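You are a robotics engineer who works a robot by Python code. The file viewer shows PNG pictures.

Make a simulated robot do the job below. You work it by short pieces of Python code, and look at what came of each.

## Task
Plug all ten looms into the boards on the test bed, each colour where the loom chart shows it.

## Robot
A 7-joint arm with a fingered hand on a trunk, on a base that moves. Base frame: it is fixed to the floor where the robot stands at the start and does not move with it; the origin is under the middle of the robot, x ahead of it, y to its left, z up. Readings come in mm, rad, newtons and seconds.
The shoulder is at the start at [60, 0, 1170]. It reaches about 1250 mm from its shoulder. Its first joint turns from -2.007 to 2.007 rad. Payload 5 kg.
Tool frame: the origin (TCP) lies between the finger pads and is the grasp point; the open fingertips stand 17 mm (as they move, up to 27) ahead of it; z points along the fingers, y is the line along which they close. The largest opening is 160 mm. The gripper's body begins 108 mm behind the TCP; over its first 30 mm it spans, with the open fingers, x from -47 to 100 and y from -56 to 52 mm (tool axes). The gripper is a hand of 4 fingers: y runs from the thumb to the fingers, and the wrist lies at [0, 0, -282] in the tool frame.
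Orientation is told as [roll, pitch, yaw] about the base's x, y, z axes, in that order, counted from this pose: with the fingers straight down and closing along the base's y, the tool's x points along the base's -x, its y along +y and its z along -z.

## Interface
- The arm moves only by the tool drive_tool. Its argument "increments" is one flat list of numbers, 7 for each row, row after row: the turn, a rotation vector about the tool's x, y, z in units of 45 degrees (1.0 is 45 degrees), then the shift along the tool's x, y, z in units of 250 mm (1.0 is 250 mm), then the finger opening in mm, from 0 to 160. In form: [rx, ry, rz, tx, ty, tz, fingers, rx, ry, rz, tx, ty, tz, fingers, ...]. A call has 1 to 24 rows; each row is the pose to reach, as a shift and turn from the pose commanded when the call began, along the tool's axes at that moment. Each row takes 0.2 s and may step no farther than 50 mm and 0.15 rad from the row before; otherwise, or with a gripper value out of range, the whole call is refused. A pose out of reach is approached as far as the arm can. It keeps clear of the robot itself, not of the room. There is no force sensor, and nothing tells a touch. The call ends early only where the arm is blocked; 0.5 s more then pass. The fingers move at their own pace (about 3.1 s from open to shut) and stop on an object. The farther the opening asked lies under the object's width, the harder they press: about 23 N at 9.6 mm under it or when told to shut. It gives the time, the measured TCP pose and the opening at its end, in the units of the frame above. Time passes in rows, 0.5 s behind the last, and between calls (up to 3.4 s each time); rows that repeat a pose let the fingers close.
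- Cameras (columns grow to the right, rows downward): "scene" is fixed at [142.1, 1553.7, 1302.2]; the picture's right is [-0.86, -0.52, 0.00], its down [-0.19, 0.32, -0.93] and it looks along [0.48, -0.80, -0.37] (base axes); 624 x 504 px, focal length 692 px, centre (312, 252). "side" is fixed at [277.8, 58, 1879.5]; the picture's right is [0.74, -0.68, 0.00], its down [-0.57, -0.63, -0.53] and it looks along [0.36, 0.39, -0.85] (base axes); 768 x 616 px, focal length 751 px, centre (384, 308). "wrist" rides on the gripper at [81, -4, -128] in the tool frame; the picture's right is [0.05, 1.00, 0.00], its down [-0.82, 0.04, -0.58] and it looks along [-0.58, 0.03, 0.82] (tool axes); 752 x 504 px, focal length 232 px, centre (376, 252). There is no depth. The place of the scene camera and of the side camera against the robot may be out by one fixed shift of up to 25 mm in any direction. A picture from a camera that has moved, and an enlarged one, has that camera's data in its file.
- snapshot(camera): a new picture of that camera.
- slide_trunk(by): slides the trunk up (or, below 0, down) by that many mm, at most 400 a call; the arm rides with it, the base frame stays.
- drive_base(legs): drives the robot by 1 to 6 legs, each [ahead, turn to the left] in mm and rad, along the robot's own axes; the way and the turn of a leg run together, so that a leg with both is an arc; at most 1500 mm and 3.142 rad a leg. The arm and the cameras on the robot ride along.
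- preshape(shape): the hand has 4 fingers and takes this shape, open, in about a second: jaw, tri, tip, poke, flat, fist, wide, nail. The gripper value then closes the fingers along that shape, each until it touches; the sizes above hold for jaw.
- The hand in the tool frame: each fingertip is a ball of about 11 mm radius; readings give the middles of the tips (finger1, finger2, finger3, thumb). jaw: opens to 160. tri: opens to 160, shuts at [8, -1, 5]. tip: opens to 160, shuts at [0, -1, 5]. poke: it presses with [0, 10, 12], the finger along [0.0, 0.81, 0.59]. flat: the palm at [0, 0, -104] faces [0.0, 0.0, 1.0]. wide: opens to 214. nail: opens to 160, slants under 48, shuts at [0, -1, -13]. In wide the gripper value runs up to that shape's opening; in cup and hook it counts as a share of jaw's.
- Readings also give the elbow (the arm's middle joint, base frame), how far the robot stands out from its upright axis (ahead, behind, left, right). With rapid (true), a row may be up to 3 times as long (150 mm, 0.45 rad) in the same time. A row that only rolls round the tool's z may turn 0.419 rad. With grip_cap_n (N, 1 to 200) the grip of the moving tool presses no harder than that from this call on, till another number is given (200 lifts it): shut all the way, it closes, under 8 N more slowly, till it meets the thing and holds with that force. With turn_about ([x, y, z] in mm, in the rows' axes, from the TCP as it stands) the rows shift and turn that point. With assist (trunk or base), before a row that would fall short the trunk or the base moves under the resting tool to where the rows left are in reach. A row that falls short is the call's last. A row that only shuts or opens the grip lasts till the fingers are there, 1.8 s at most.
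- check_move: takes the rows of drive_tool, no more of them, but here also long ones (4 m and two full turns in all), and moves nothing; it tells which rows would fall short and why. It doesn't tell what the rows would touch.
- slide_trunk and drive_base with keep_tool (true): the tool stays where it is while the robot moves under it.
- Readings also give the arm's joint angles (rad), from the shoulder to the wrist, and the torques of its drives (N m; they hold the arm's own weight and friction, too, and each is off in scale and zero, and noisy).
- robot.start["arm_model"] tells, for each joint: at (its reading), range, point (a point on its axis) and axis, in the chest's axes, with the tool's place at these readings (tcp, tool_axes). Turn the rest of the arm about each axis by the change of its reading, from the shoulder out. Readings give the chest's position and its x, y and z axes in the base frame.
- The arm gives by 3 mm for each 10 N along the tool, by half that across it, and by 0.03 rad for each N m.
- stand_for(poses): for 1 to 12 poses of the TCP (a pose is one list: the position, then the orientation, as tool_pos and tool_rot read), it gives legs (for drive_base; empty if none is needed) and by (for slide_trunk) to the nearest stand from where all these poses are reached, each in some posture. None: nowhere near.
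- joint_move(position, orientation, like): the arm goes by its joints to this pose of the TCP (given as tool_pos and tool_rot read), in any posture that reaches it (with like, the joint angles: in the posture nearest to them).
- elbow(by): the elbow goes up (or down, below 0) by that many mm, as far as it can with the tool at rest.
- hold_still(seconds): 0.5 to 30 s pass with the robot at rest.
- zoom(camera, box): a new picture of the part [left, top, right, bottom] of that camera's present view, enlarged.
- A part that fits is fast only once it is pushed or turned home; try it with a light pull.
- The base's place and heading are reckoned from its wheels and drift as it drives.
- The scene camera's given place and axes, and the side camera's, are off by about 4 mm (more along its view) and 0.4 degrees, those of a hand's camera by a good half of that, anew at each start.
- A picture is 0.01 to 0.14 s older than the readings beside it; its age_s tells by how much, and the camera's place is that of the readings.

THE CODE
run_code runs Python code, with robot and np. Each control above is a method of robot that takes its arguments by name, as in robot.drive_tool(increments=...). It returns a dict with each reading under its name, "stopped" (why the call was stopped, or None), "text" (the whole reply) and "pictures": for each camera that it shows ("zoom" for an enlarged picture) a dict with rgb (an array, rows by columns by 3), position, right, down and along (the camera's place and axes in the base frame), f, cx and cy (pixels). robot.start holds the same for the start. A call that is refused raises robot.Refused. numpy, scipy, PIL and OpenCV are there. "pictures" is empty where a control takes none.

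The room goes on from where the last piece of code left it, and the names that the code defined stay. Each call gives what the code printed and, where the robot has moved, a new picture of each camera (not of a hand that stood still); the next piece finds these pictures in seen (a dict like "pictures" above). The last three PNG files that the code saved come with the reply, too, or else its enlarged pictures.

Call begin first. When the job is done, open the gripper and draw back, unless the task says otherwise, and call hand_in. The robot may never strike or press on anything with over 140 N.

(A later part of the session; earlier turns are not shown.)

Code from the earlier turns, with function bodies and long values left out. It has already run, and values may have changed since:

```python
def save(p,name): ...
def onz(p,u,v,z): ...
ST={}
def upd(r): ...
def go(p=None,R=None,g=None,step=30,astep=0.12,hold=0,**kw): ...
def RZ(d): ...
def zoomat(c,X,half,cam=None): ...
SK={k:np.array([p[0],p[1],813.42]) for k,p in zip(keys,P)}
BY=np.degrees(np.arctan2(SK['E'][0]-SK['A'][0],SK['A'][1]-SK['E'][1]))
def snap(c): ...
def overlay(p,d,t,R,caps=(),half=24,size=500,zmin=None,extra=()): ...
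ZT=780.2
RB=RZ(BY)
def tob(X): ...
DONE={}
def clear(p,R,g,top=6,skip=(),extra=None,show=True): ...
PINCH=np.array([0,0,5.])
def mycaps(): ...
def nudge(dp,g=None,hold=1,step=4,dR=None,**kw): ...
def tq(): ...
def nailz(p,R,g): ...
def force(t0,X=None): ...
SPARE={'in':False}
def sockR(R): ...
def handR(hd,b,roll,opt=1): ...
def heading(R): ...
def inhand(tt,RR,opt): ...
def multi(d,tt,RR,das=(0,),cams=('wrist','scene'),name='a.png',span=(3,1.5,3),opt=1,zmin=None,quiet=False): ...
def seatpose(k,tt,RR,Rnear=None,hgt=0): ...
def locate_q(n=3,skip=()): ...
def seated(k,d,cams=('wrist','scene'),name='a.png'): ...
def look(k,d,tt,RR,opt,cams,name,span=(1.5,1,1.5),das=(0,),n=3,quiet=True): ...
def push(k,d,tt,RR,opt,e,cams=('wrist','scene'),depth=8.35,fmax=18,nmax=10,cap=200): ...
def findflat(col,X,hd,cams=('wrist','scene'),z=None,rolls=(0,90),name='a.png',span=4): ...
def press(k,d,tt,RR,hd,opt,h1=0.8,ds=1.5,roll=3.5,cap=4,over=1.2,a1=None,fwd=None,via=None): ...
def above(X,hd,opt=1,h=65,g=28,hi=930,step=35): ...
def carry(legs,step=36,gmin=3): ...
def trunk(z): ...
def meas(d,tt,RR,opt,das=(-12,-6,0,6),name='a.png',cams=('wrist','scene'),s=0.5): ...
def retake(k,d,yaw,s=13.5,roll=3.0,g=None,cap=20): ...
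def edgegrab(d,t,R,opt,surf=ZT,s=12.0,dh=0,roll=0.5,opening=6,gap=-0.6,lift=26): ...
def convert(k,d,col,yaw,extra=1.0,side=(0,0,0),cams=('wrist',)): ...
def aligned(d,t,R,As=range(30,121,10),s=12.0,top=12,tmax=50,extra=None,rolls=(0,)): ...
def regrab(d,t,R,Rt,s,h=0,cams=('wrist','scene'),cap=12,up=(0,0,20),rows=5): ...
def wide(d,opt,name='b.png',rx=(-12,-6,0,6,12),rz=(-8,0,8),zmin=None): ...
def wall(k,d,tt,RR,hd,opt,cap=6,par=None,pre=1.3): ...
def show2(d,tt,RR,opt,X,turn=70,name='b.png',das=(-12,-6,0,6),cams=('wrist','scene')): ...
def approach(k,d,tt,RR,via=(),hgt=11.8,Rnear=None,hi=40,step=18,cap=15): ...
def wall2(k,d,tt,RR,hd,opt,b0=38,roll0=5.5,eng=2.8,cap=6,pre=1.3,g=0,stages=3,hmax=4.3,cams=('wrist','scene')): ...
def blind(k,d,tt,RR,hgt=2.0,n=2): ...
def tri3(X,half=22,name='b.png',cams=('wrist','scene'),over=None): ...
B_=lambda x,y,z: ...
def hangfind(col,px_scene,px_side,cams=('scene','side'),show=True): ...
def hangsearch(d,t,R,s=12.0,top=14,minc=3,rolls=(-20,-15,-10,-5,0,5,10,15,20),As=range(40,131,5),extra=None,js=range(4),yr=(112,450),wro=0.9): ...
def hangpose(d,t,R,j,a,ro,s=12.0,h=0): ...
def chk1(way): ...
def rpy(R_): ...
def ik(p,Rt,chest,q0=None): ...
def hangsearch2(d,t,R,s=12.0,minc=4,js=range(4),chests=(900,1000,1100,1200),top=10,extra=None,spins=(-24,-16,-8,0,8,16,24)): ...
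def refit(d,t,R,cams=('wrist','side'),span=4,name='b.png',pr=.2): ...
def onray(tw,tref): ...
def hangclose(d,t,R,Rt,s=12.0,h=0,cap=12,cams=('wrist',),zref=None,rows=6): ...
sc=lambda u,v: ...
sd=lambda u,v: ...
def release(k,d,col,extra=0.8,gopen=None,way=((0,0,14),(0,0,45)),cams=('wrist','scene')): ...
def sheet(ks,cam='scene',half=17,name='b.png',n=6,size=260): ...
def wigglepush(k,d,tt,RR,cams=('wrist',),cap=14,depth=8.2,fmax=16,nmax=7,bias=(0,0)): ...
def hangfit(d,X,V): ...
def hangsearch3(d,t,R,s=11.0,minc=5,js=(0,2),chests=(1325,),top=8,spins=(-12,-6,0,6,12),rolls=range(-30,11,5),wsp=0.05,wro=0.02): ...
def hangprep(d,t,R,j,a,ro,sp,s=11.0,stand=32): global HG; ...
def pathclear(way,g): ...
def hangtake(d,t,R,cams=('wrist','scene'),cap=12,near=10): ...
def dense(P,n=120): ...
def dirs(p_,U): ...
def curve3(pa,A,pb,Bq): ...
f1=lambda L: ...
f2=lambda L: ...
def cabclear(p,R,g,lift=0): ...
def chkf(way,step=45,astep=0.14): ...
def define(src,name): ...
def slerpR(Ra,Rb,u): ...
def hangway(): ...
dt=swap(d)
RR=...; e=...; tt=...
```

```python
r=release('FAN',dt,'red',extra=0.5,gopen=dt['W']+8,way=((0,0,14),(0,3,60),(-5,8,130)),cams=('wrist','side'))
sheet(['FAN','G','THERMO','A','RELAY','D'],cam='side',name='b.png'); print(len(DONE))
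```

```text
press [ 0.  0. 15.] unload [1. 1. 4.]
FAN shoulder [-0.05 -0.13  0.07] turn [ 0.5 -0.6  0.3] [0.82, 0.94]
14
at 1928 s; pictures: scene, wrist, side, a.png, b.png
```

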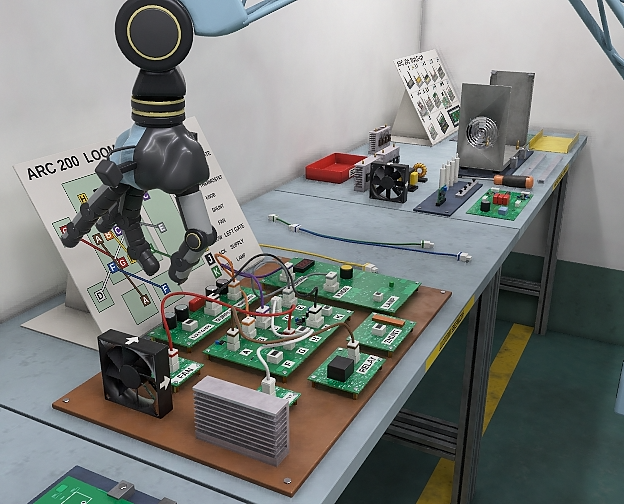

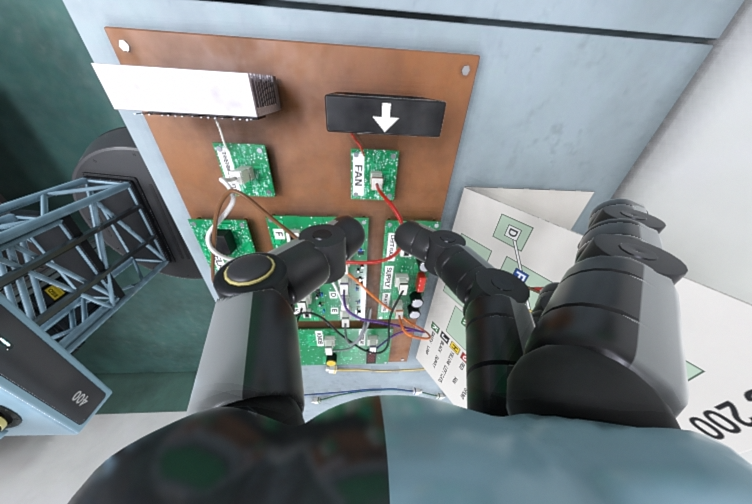

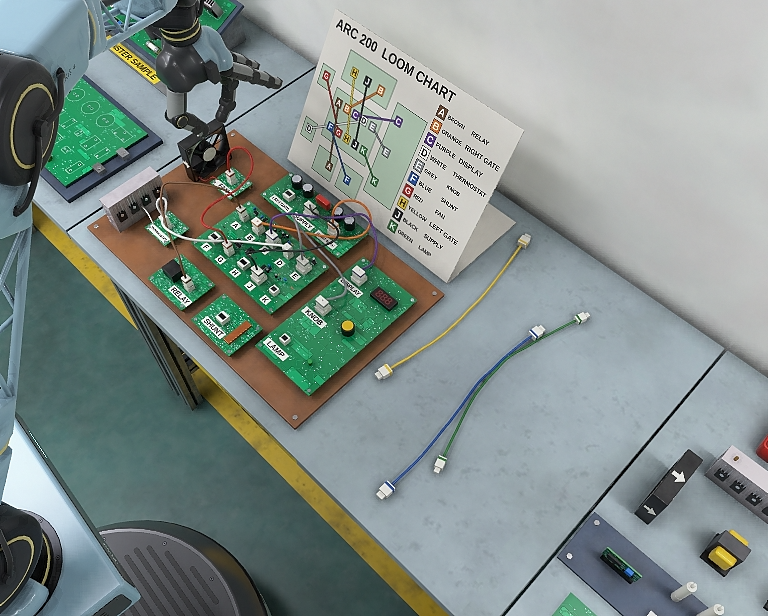

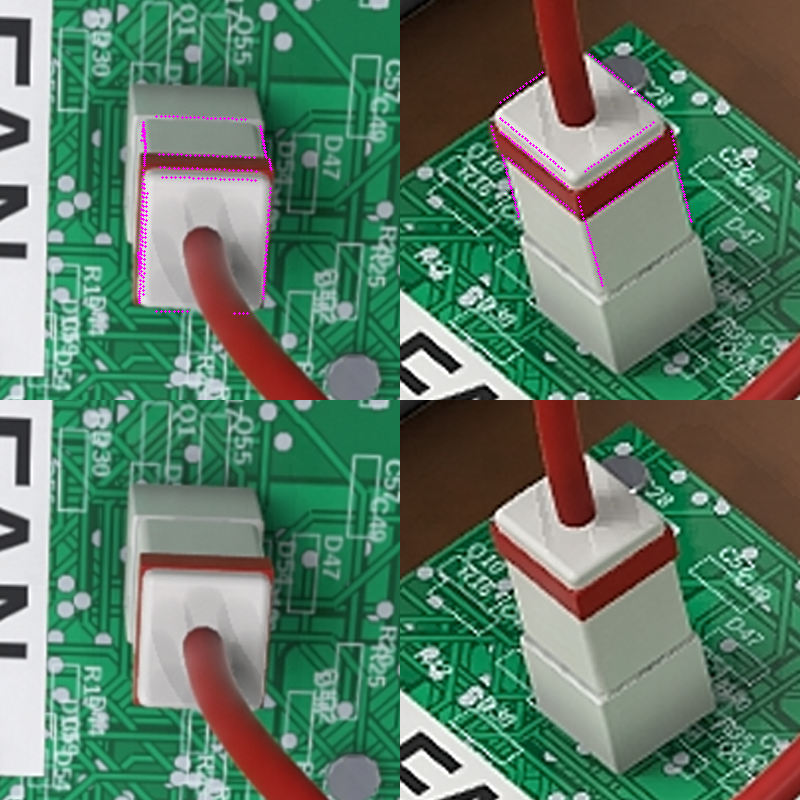

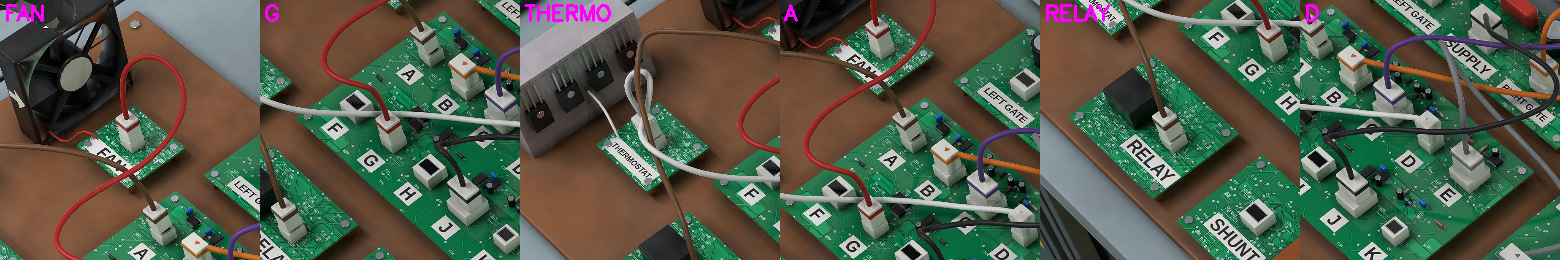

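```python
carry([[(B_(10,150,1010),270),(B_(-40,-80,1010),235),(B_(-45,-300,960),205)]],step=32,gmin=0)
X=onz(snap('side'),383,372,ZT+6); print(X,tob(X)); above(X,205,1)
locate_q(); d,t,R=findflat('yellow',X,205,span=6)
Rt=handR(heading(R),0,0.5,1); c=t-R[:,0]*12; c[2]=0; c[2]=ZT-0.6-nailz(c-Rt@PINCH,Rt,d['W']).min(); SPARE['in']=False
clear(c-Rt@PINCH,Rt,d['W']+6,top=6); print(ST['q'])
```

```text
g 18.5 [661.72 489.81 786.2 ] [ -41.8  -313.13  786.2 ]
[656.6  488.11 785.7 ] bed [ -47.02 -314.51  785.7 ] heading 173 slant 0 roll 0 W 16.55 [0.97, 0.87]
[(-1.4, 'bed', 'ttip'), (-0.4, 'table', 'tnail'), (-0.1, 'table', 'fnail'), (2.0, 'table', 'ftip'), (2.1, 'table', 'ttip'), (2.9, 'bed', 'tnail')]
[ 0.02  0.42 -0.09  1.97  0.    0.73  1.02]
at 1934 s; pictures: scene, wrist, side, a.png
```

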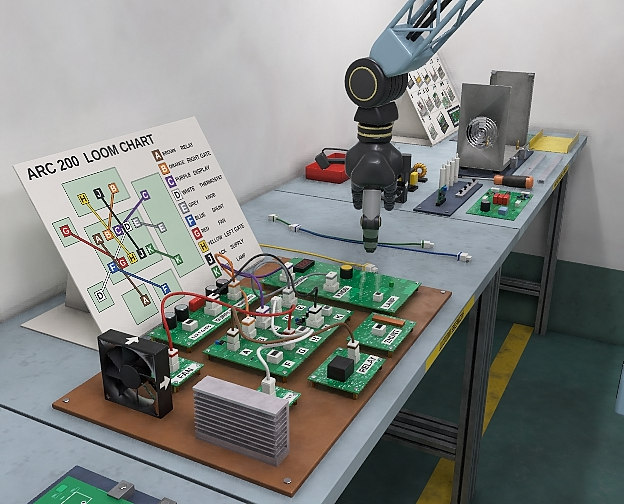

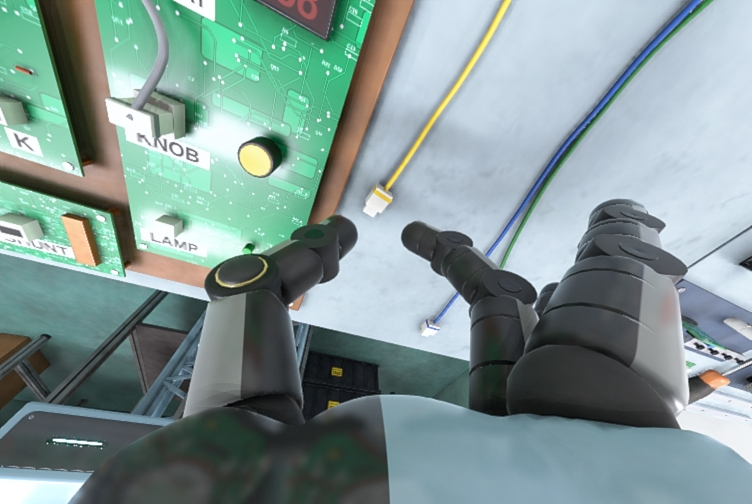

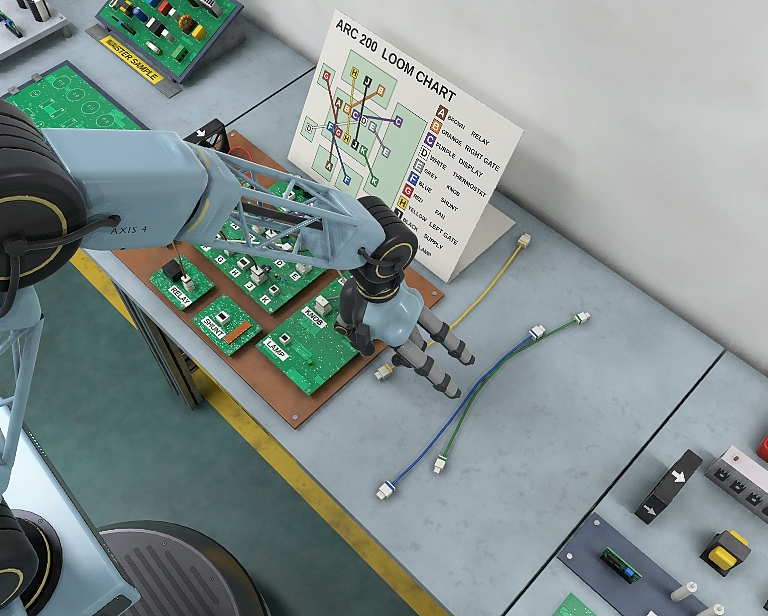

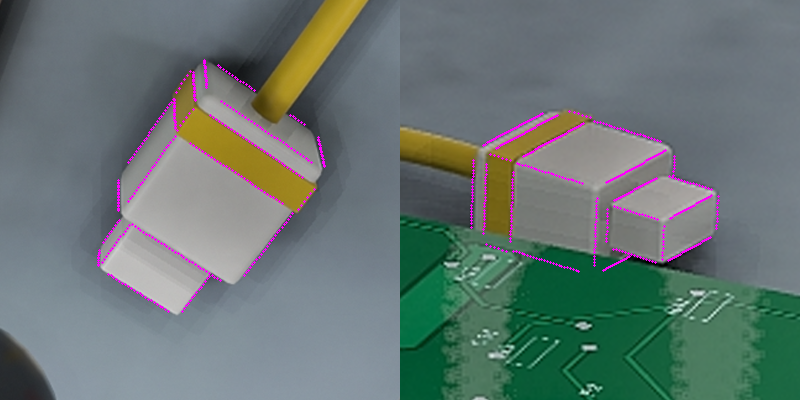

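```python
trunk(915)
go(ST['p'],handR(heading(R),0,0.5,1),g=d['W']+9,hold=1); locate_q(); d,t,R=findflat('yellow',t-R[:,0]*5,heading(R),span=3)
tt,RR=edgegrab(d,t,R,1,opening=3.6)
print(inhand(tt,RR,1),ST['r']['fingertips'])
```

```text
trunk None 916.3 [ 0.02  0.31 -0.09  1.91 -0.01  0.9   1.03]
[656.53 488.09 785.78] bed [ -47.09 -314.52  785.78] heading 173 slant 0 roll 0 W 16.55 [0.98, 0.86]
[(-0.4, 'bed', 'ttip'), (-0.4, 'table', 'tnail'), (-0.1, 'table', 'fnail')]
camera offset [-0.14  0.57  0.13] [0.99] False
closed 12.7
bed [ -47.74 -313.43  811.5 ] n [-0.98  0.19  0.01] [0.83, 0.92] a=-0.5 pinch [-11.92   0.4    8.12] y [ 0.    1.   -0.05] g 12.7
(np.float64(-0.5304791035427155), array([-11.92,   0.4 ,   8.12])) [[29.1, 95.5, 3.8], [0.1, 16.2, 6.6], [-29.8, 95.1, 4.7], [-0.3, -18.1, 4.4]]
at 1944 s; pictures: scene, wrist, side, a.png, b.png
```

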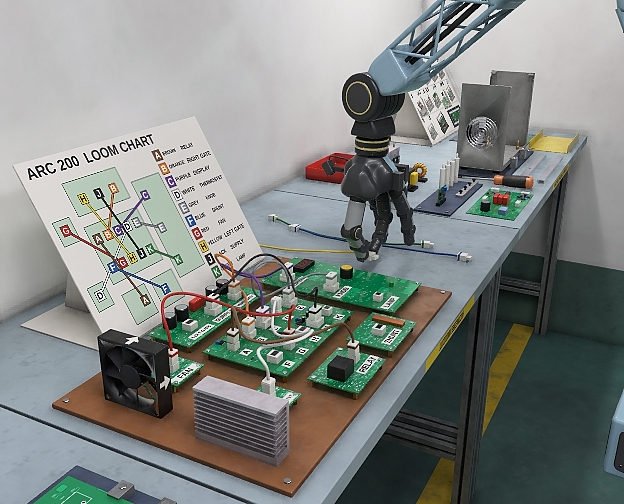

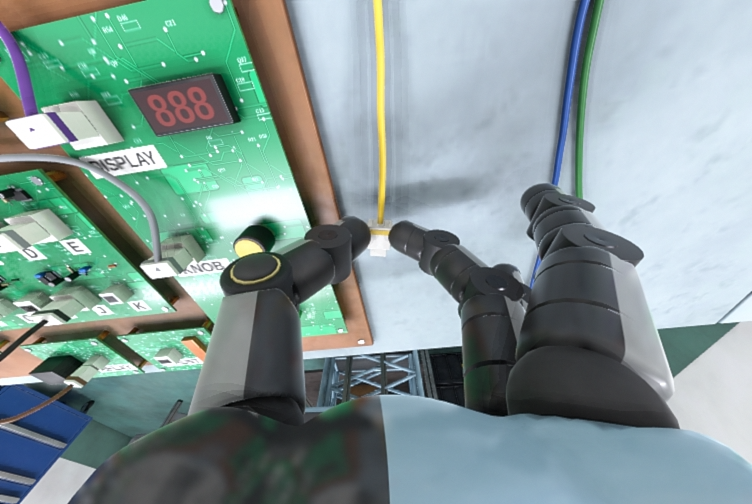

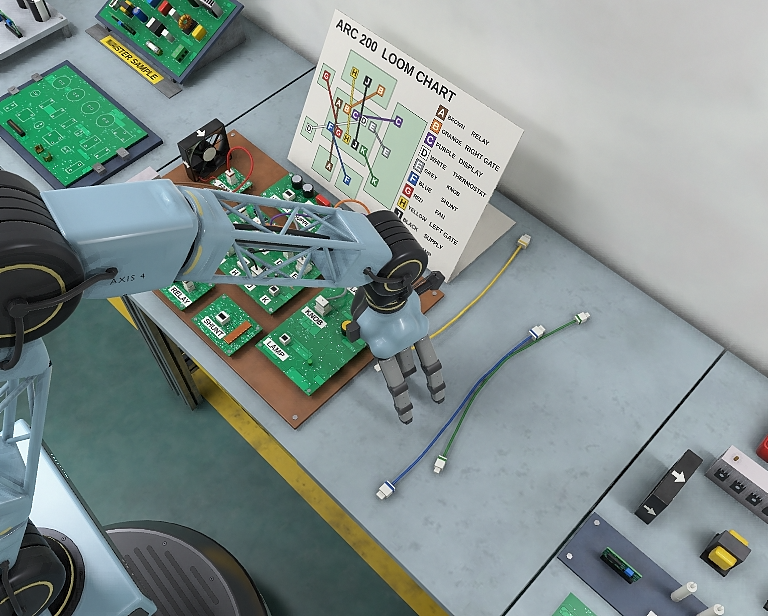

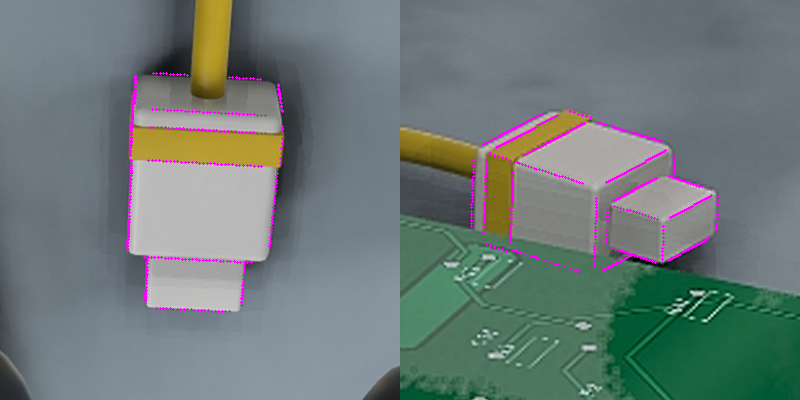

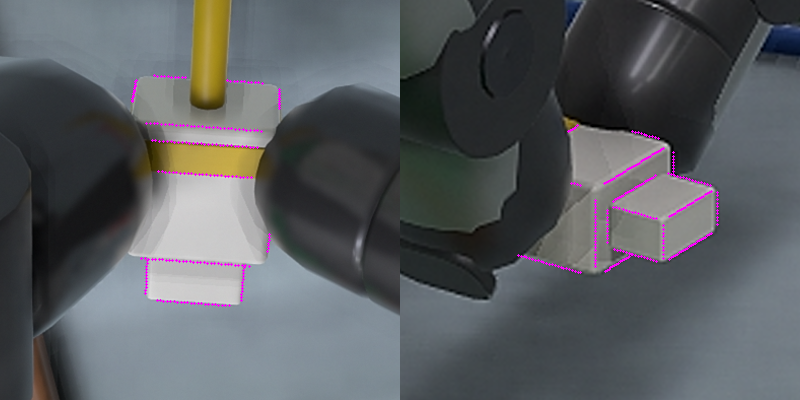

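```python
carry([[((690,478,880),176),((735,470,1000),180),((765,468,1110),184),((755,470,1195),184)]],step=28)
upd(robot.hold_still(seconds=1.0))
carry([[((735,515,1195),184),((735,525,1130),184),((680,580,1010),184),((605,625,890),184)]],step=28)
tt,RR=meas(d,tt,RR,1,das=(-20,-10,0,10),s=0.7); print(ST['q'])
```

```text
g 12.7 g 12.6 bed [-100.92 -176.76  877.28] n [-1.   -0.02  0.03] [0.99, 0.54] a=-1.8 pinch [-11.26   0.23   7.57] y [ 0.01  1.   -0.07] g 12.6
[-0.26  0.18 -0.11  2.   -0.03  0.97  1.65]
at 1953 s; pictures: scene, wrist, side, a.png
```

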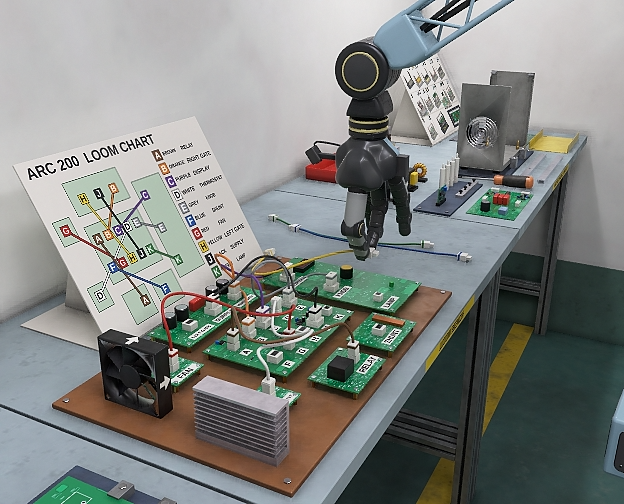

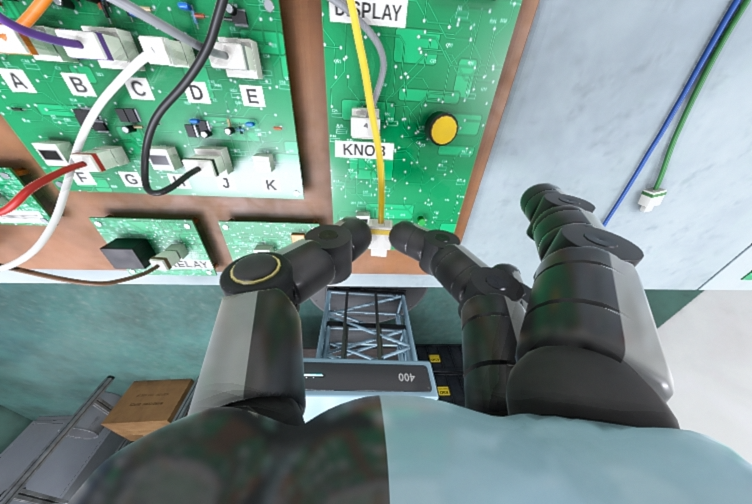

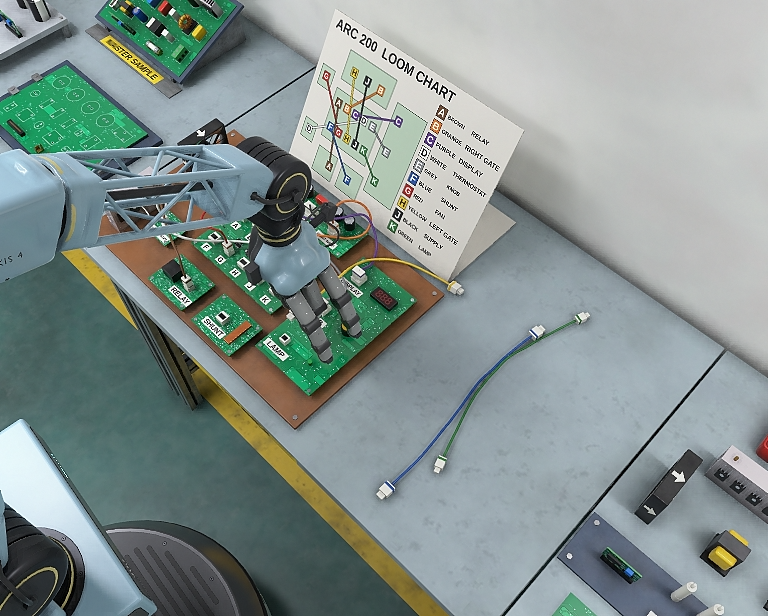

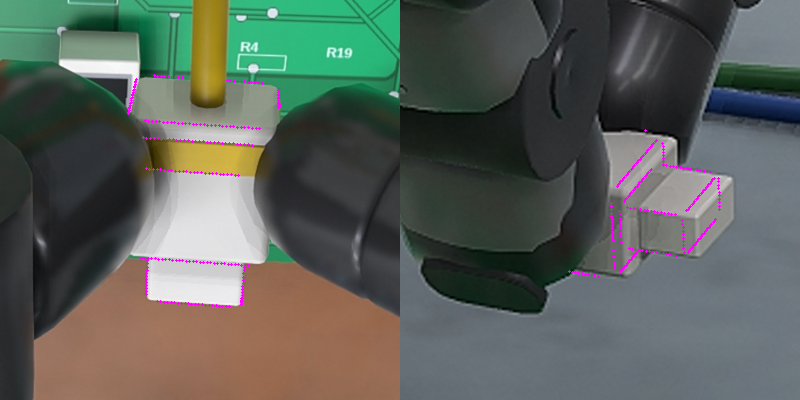

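```python
locate_q(); tt,RR=meas(d,PINCH+RR@[11.9,0,-8.1],RR,1,das=(-4,0,4),s=0.7)
tt,RR=press('LAMP',d,tt,RR,180+BY,1,ds=0.3,a1=20,h1=0.6)
locate_q(); tt,RR=meas(d,tt,RR,1,das=(-20,-10,0,10),s=0.7); print(ST['r']['fingertips'])
```

```text
bed [-102.52 -177.42  876.92] n [-1.   -0.01  0.04] [0.95, 0.85] a=-2.1 pinch [-11.57   0.14   8.16] y [ 0.01  1.   -0.06] g 12.6
h1 0.6 [(0.3, 'dispb', 'tnail'), (2.0, 'dispb', 'sp30'), (2.2, 'sLAMP', 'ttip')]
g 12.1 h 0.9
bed [-130.84 -164.29  833.37] n [-1.    0.01  0.  ] [0.88, 0.92] a=19.7 pinch [-11.65  -0.32  -0.82] y [-0.01  1.    0.06] g 11.2
[[30.5, 95.3, 4.7], [0.2, 15.2, 5.3], [-30.0, 95.0, 4.4], [-0.2, -16.4, 2.5]]
at 1961 s; pictures: scene, wrist, side, a.png
```

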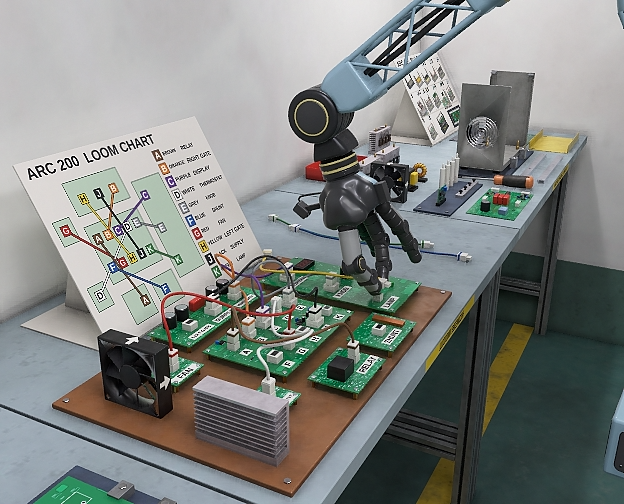

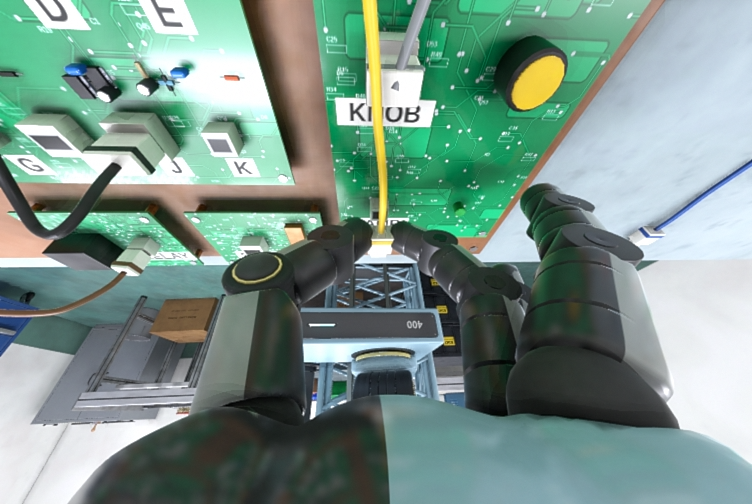

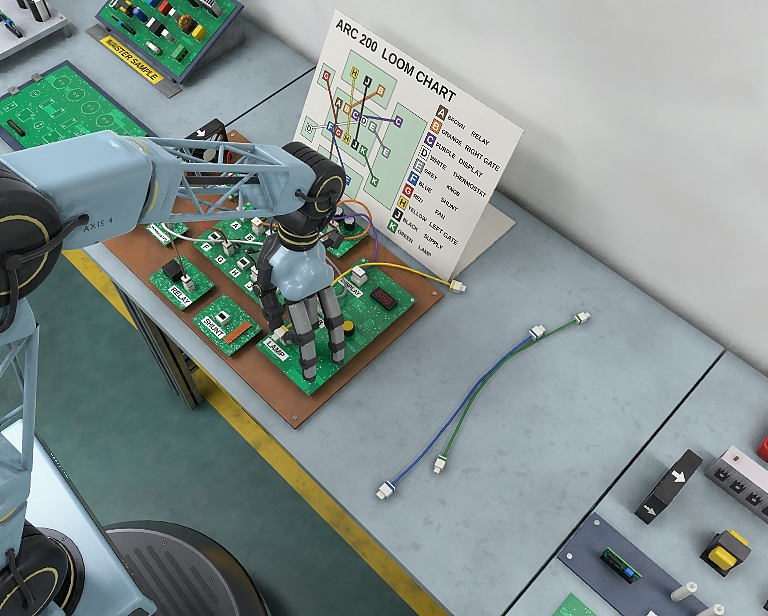

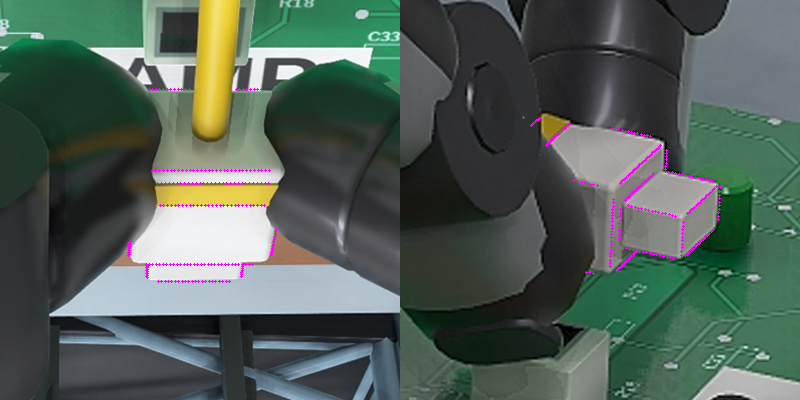

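```python
trunk(786)
tt,RR=wall3('LAMP',d,tt,RR,180+BY,1,stages=6,hmax=3.2,amax=83,smax=15.5)
tt,RR,Rk=show2(d,tt,RR,1,B_(-125,-175,875),turn=66)
print(inhand(tt,RR,1),ST['r']['fingertips'])
```

```text
trunk None 787.3 [-0.23  0.26 -0.08  1.75 -0.01  1.49  1.66]
(2.6, 'dispb', 'sp-30') 2.8 47
fix True [-0.23 -0.49  0.24]
stage 0 aim 25 a 23 s 10.4 h -0.7 [0.92, 0] y [ 0.01  1.   -0.01] g 9.8 tips 32.5
stage 1 aim 36 a 33 s 9.8 h -0.3 [0.96, 1.0] y [ 0.01  1.   -0.  ] g 9.8 tips 32.5
stage 2 aim 55 a 56 s 9.6 h 0.7 [0.52, 0.67] y [0.06 1.   0.01] g 9.8 tips 32.5
stage 3 aim 74 a 66 s 10.4 h 1.3 [0.73, 0.54] y [-0.04  1.    0.02] g 7.5 tips 28.7
stage 4 aim 81 a 81 s 10.4 h 2.7 [0.85, 0] y [-0.06  1.    0.02] g 7.4 tips 28.7
stage 5 aim 90 a 93 s 11.2 h 3.3 [0.78, 0] y [-0.04  1.    0.03] g 7.4 tips 28.7
[(-2.3, [0.8, 0.37]), (-0.1, [0.85, 0.92]), (-0.0, [0.78, 0.92]), (0.0, [0.81, 0.91]), (0.3, [0.81, 0.83])]
a 83 s 11.5 h 2.5 y [-0.16  0.99 -0.01] [0.85, 0.92]
side -1.1 g 6.0
(np.float64(83.15565384192176), array([-11.5 ,  -1.09,   2.5 ])) [[30.5, 95.3, 4.7], [0.2, 13.0, 6.2], [-30.0, 95.0, 4.4], [0.4, -14.2, 2.6]]
at 1982 s; pictures: scene, wrist, side, b.png
```

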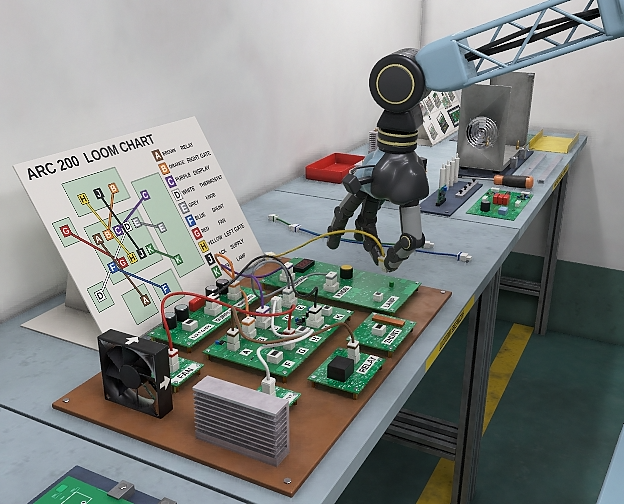

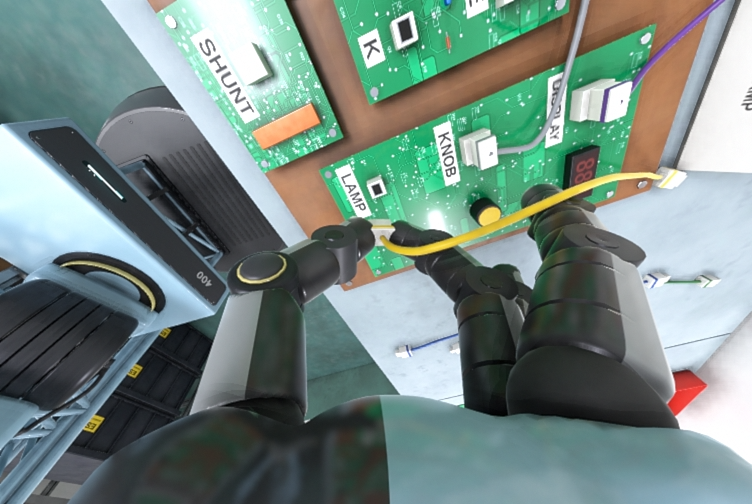

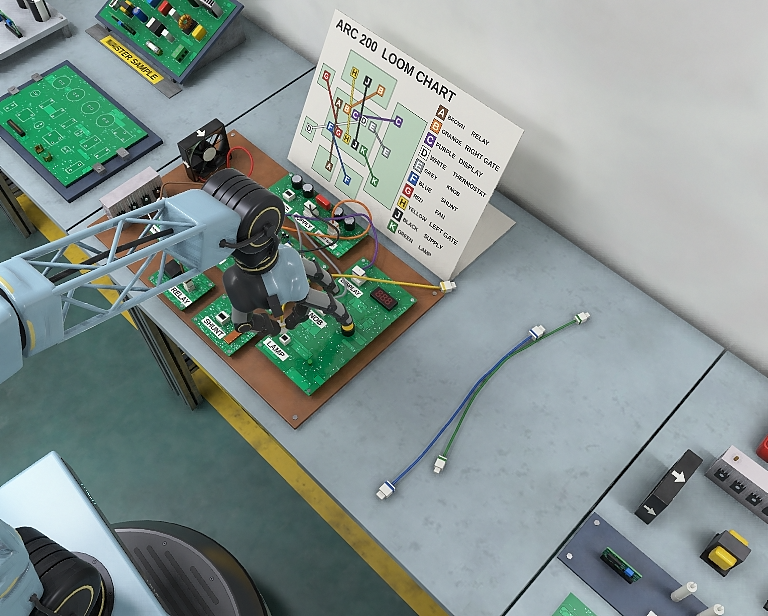

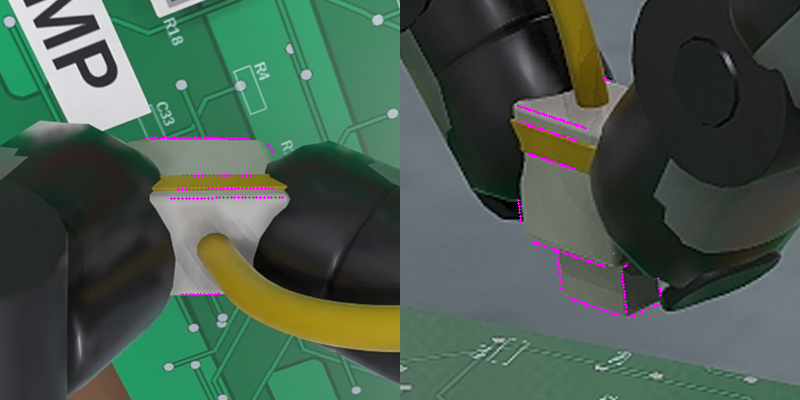

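```python
go(ST['p'],Rk,step=15,g=3.2,hold=1); print(ST['r']['grip_width']); trunk(880)
carry([[(B_(-70,-215,975),184),(B_(-10,-280,1060),184),(B_(0,-320,1130),184),(B_(-50,-330,1130),184)]],step=26,gmin=2)
upd(robot.hold_still(seconds=1.0))
carry([[(B_(-55,-320,1070),184),(B_(-110,-220,980),184),(B_(-150,-110,900),184)]],step=22,gmin=2)
print(ST['q']); locate_q()
tt,RR=meas(d,tt,RR,1,das=(-6,0,6),s=0.7)
pe,Re=seatpose('SHUNT',tt,RR,hgt=0); SPARE['in']=True; clear(pe,Re,ST['r']['grip_width'],skip=('sSHUNT',),top=5); SPARE['in']=False; clear(pe,Re,d['W']+7,skip=('sSHUNT',),top=5);
```

```text
5.3
trunk None 878.3 [-0.38  0.1  -0.22  2.05 -0.05  1.    1.68]
g 5.9 g 5.9 [-0.4   0.04 -0.11  2.05 -0.05  1.06  1.8 ]
bed [-150.92 -109.37  883.5 ] n [-0.13  0.17 -0.98] [0.7, 0.5] a=82.5 pinch [-12.01  -1.47   2.87] y [-0.21  0.98 -0.04] g 5.9
[(5.0, 'shb', 'tnail'), (16.2, 'shunt', 'ftip'), (17.9, 'shunt', 'fnail'), (19.7, 'bed', 'tnail'), (26.5, 'pRELAY', 'tprox')]
[(3.1, 'shb', 'tnail'), (11.3, 'shunt', 'fnail'), (12.4, 'shunt', 'ftip'), (17.8, 'bed', 'tnail'), (21.4, 'pRELAY', 'tprox')]
at 1999 s; pictures: scene, wrist, side, a.png
```

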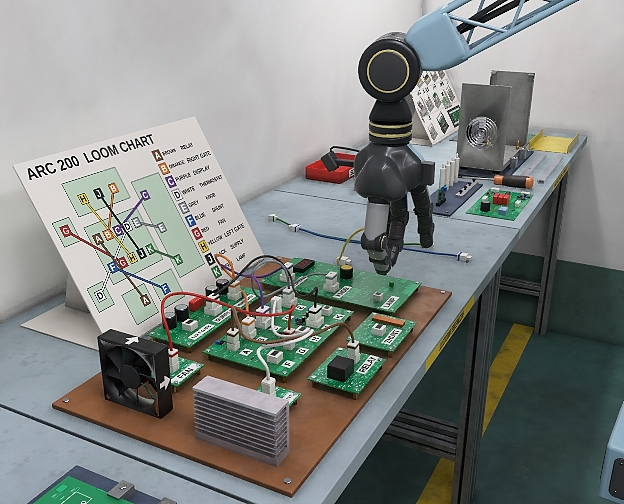

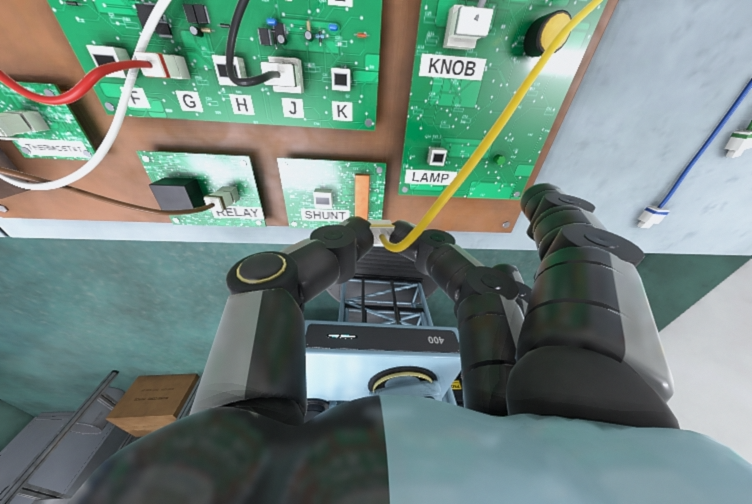

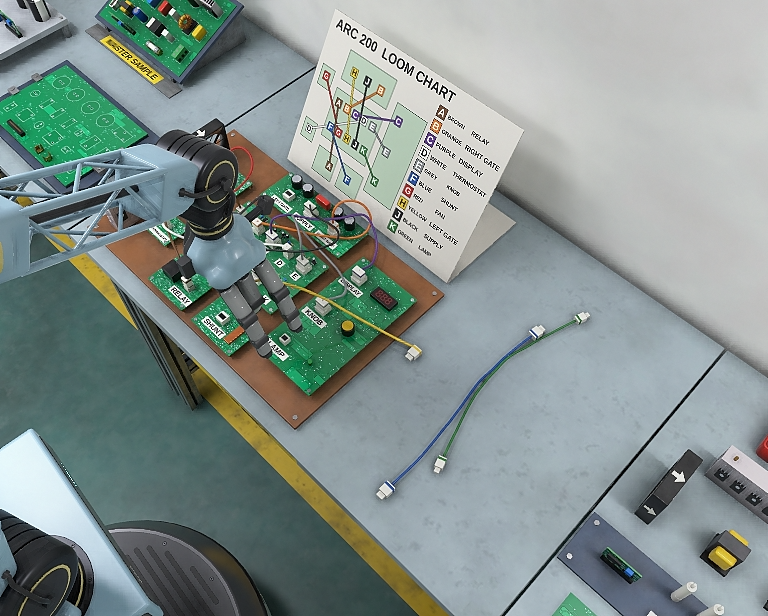

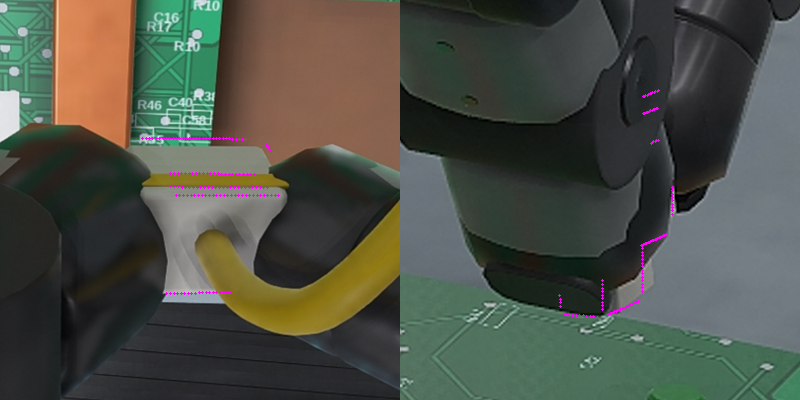

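```python
Rk=ST['R'].copy(); go(B_(-150,-95,880),RZ(-42)@Rk,step=15,astep=0.12,hold=2); locate_q()
multi(d,tt,RR,das=(-12,-6,0,6),cams=('wrist','scene'),name=None,span=(3,3,3.5),opt=1,quiet=True)
tt,RR=wide(d,1,rx=(-12,-6,0,6,12),rz=(-8,0,8)); print(inhand(tt,RR,1),ST['r']['fingertips'])
```

```text
[(-3.1, [0.71, 0.35]), (-1.0, [0.9, 0.39]), (-0.0, [0.63, 0.81]), (1.6, [0.86, 0.43]), (3.4, [0.7, 0.46])]
a 81 s 12.0 h 2.8 y [-0.09  1.    0.02] [0.63, 0.81]
(np.float64(81.37446904436189), array([-12.04,  -0.81,   2.77])) [[30.5, 95.3, 4.7], [0.8, 14.4, 6.6], [-30.0, 95.0, 4.4], [1.3, -15.3, 3.9]]
at 2001 s; pictures: scene, wrist, side, b.png
```

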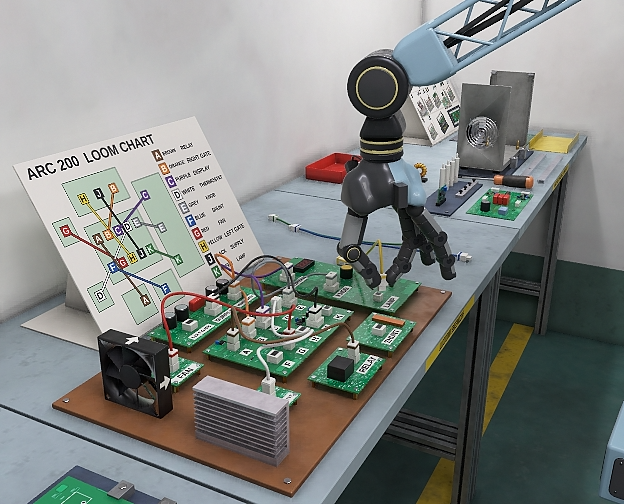

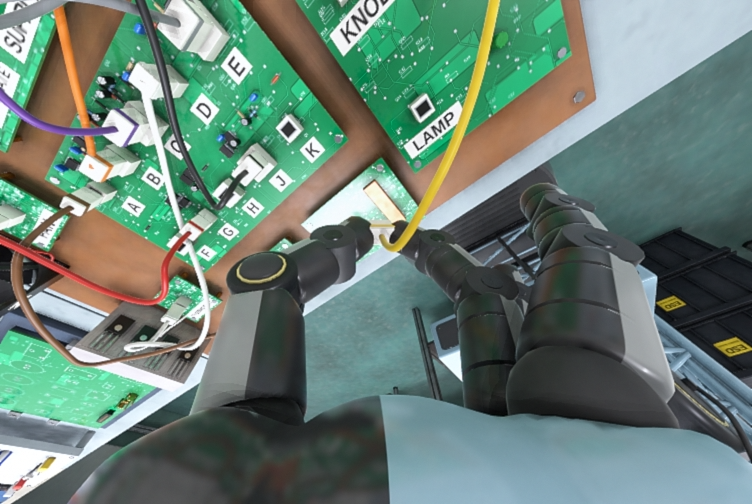

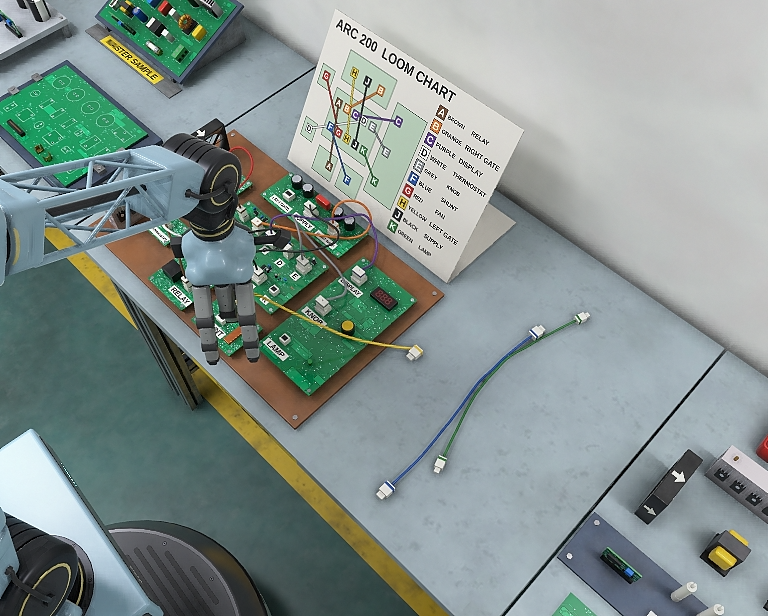

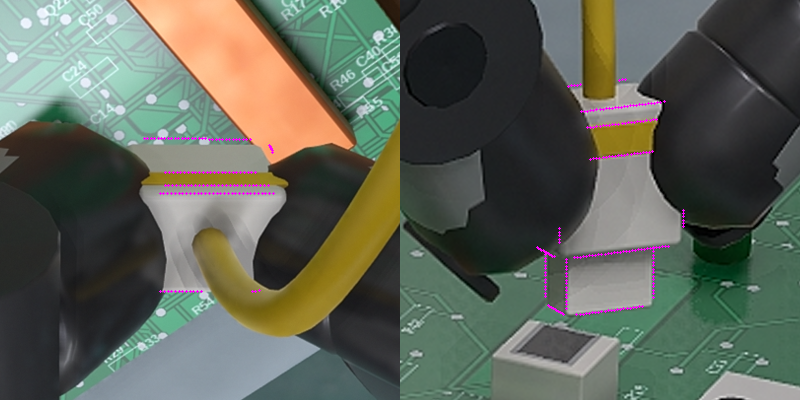

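```python
approach('SHUNT',d,tt,RR,Rnear=Rk,hgt=12,hi=25,step=12,cap=13)
e=blind('SHUNT',d,tt,RR,hgt=2.0)
V=[zoomat(c,SK['SHUNT']+[0,0,8],30) for c in ('wrist','scene','side')]; t,R=ST['plug']
save(np.hstack([overlay(p,d,t,R,size=500,half=22,caps=mycaps(),zmin=813.5) for p in V]),'a.png'); print(ST['q'])
```

```text
seat clear [(6.5, 'shb', 'tnail'), (9.1, 'shb', 'fnail'), (14.2, 'shunt', 'ftip'), (15.8, 'sLAMP', 'spn30')]
blind True [-0.69  0.04  3.27] [-0.1 -0.1  0.2]
blind True [-0.29 -0.76  2.47] [-0.  -0.1  0.3]
blind True [ 0.75 -0.14  2.3 ] [-0.1 -0.1  0.2]
[-0.49  0.04 -0.03  2.21 -0.2   0.79  2.1 ]
at 2005 s; pictures: scene, wrist, side, a.png
```

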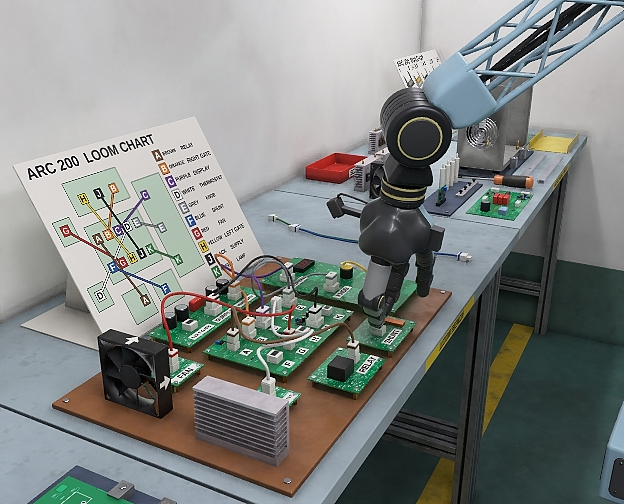

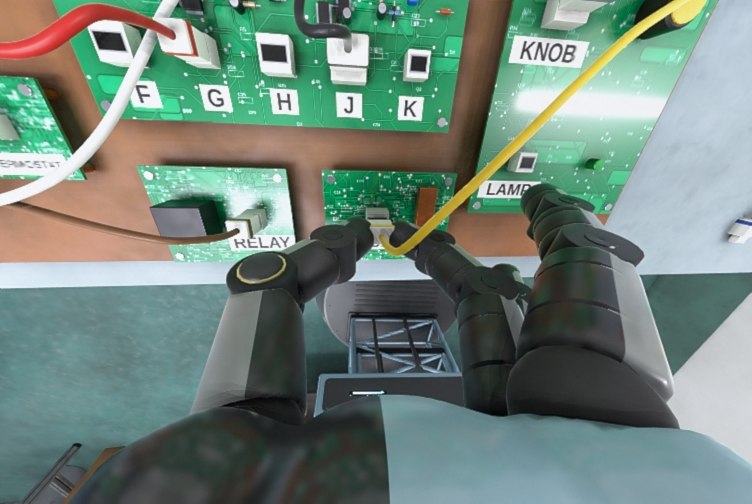

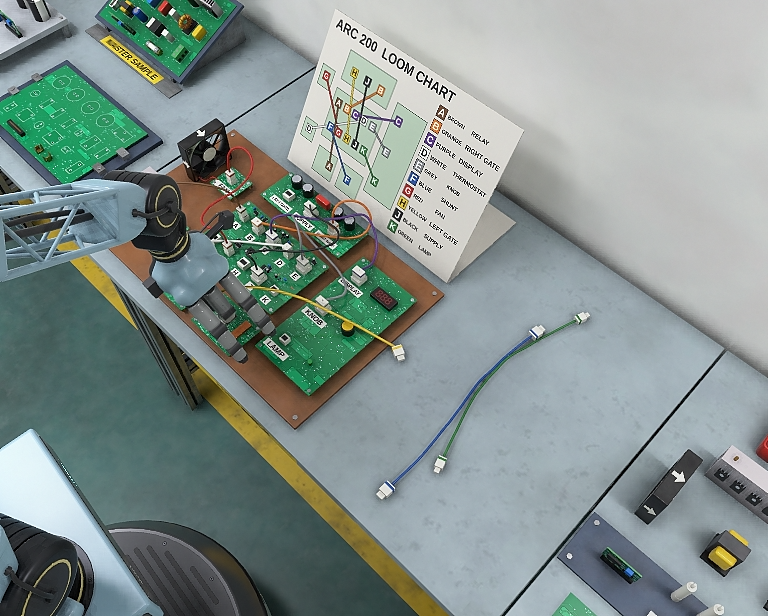

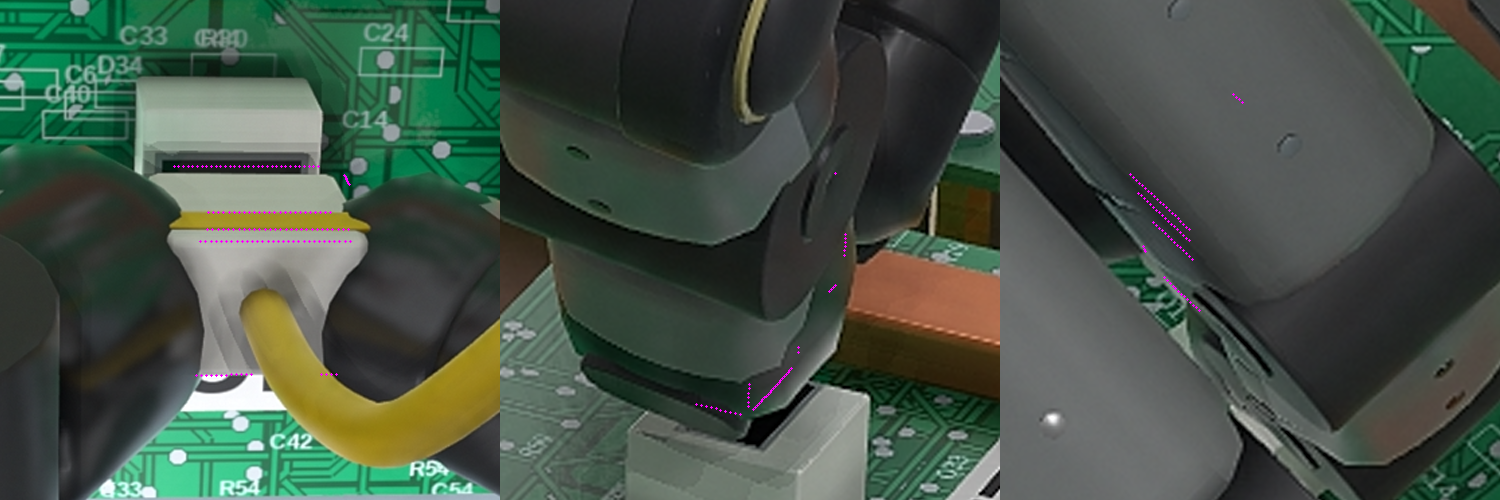

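```python
tt,RR,e=wigglepush('SHUNT',d,tt,RR,cams=('wrist',),cap=14,depth=6.5,fmax=12,nmax=5,bias=(0.9,-0.3))
sheet(['SHUNT'],n=1,size=500,half=22)
```

```text
blind True [ 0.75 -0.13  2.29] [-0.1 -0.1  0.2]
nose [ 0.28 -1.04 -1.9 ] turn [ 6.  -0.2 -2.3] [0.82] a 81 s 11.2 h 2.7 g 6.0 fix 3
   F [-0. -0.  3.]
nose [ 0.09 -0.68 -3.48] turn [ 6.  -1.8 -3. ] [0.65] a 83 s 11.1 h 2.5 g 6.3 fix 3
   F [ 0. -2.  6.]
nose [-0.   -0.55 -4.74] turn [ 6.  -0.2 -3.1] [0.69] a 81 s 11.0 h 2.4 g 6.3 fix 3
   F [-1. -1. 10.]
nose [ 0.91  0.64 -9.25] turn [ 9.4 -3.3 -5. ] [0.68] a 85 s 10.9 h 2.5 g 6.0 fix 3
   F [-1. -3.  6.]
at 2009 s; pictures: scene, wrist, side, a.png, b.png
```

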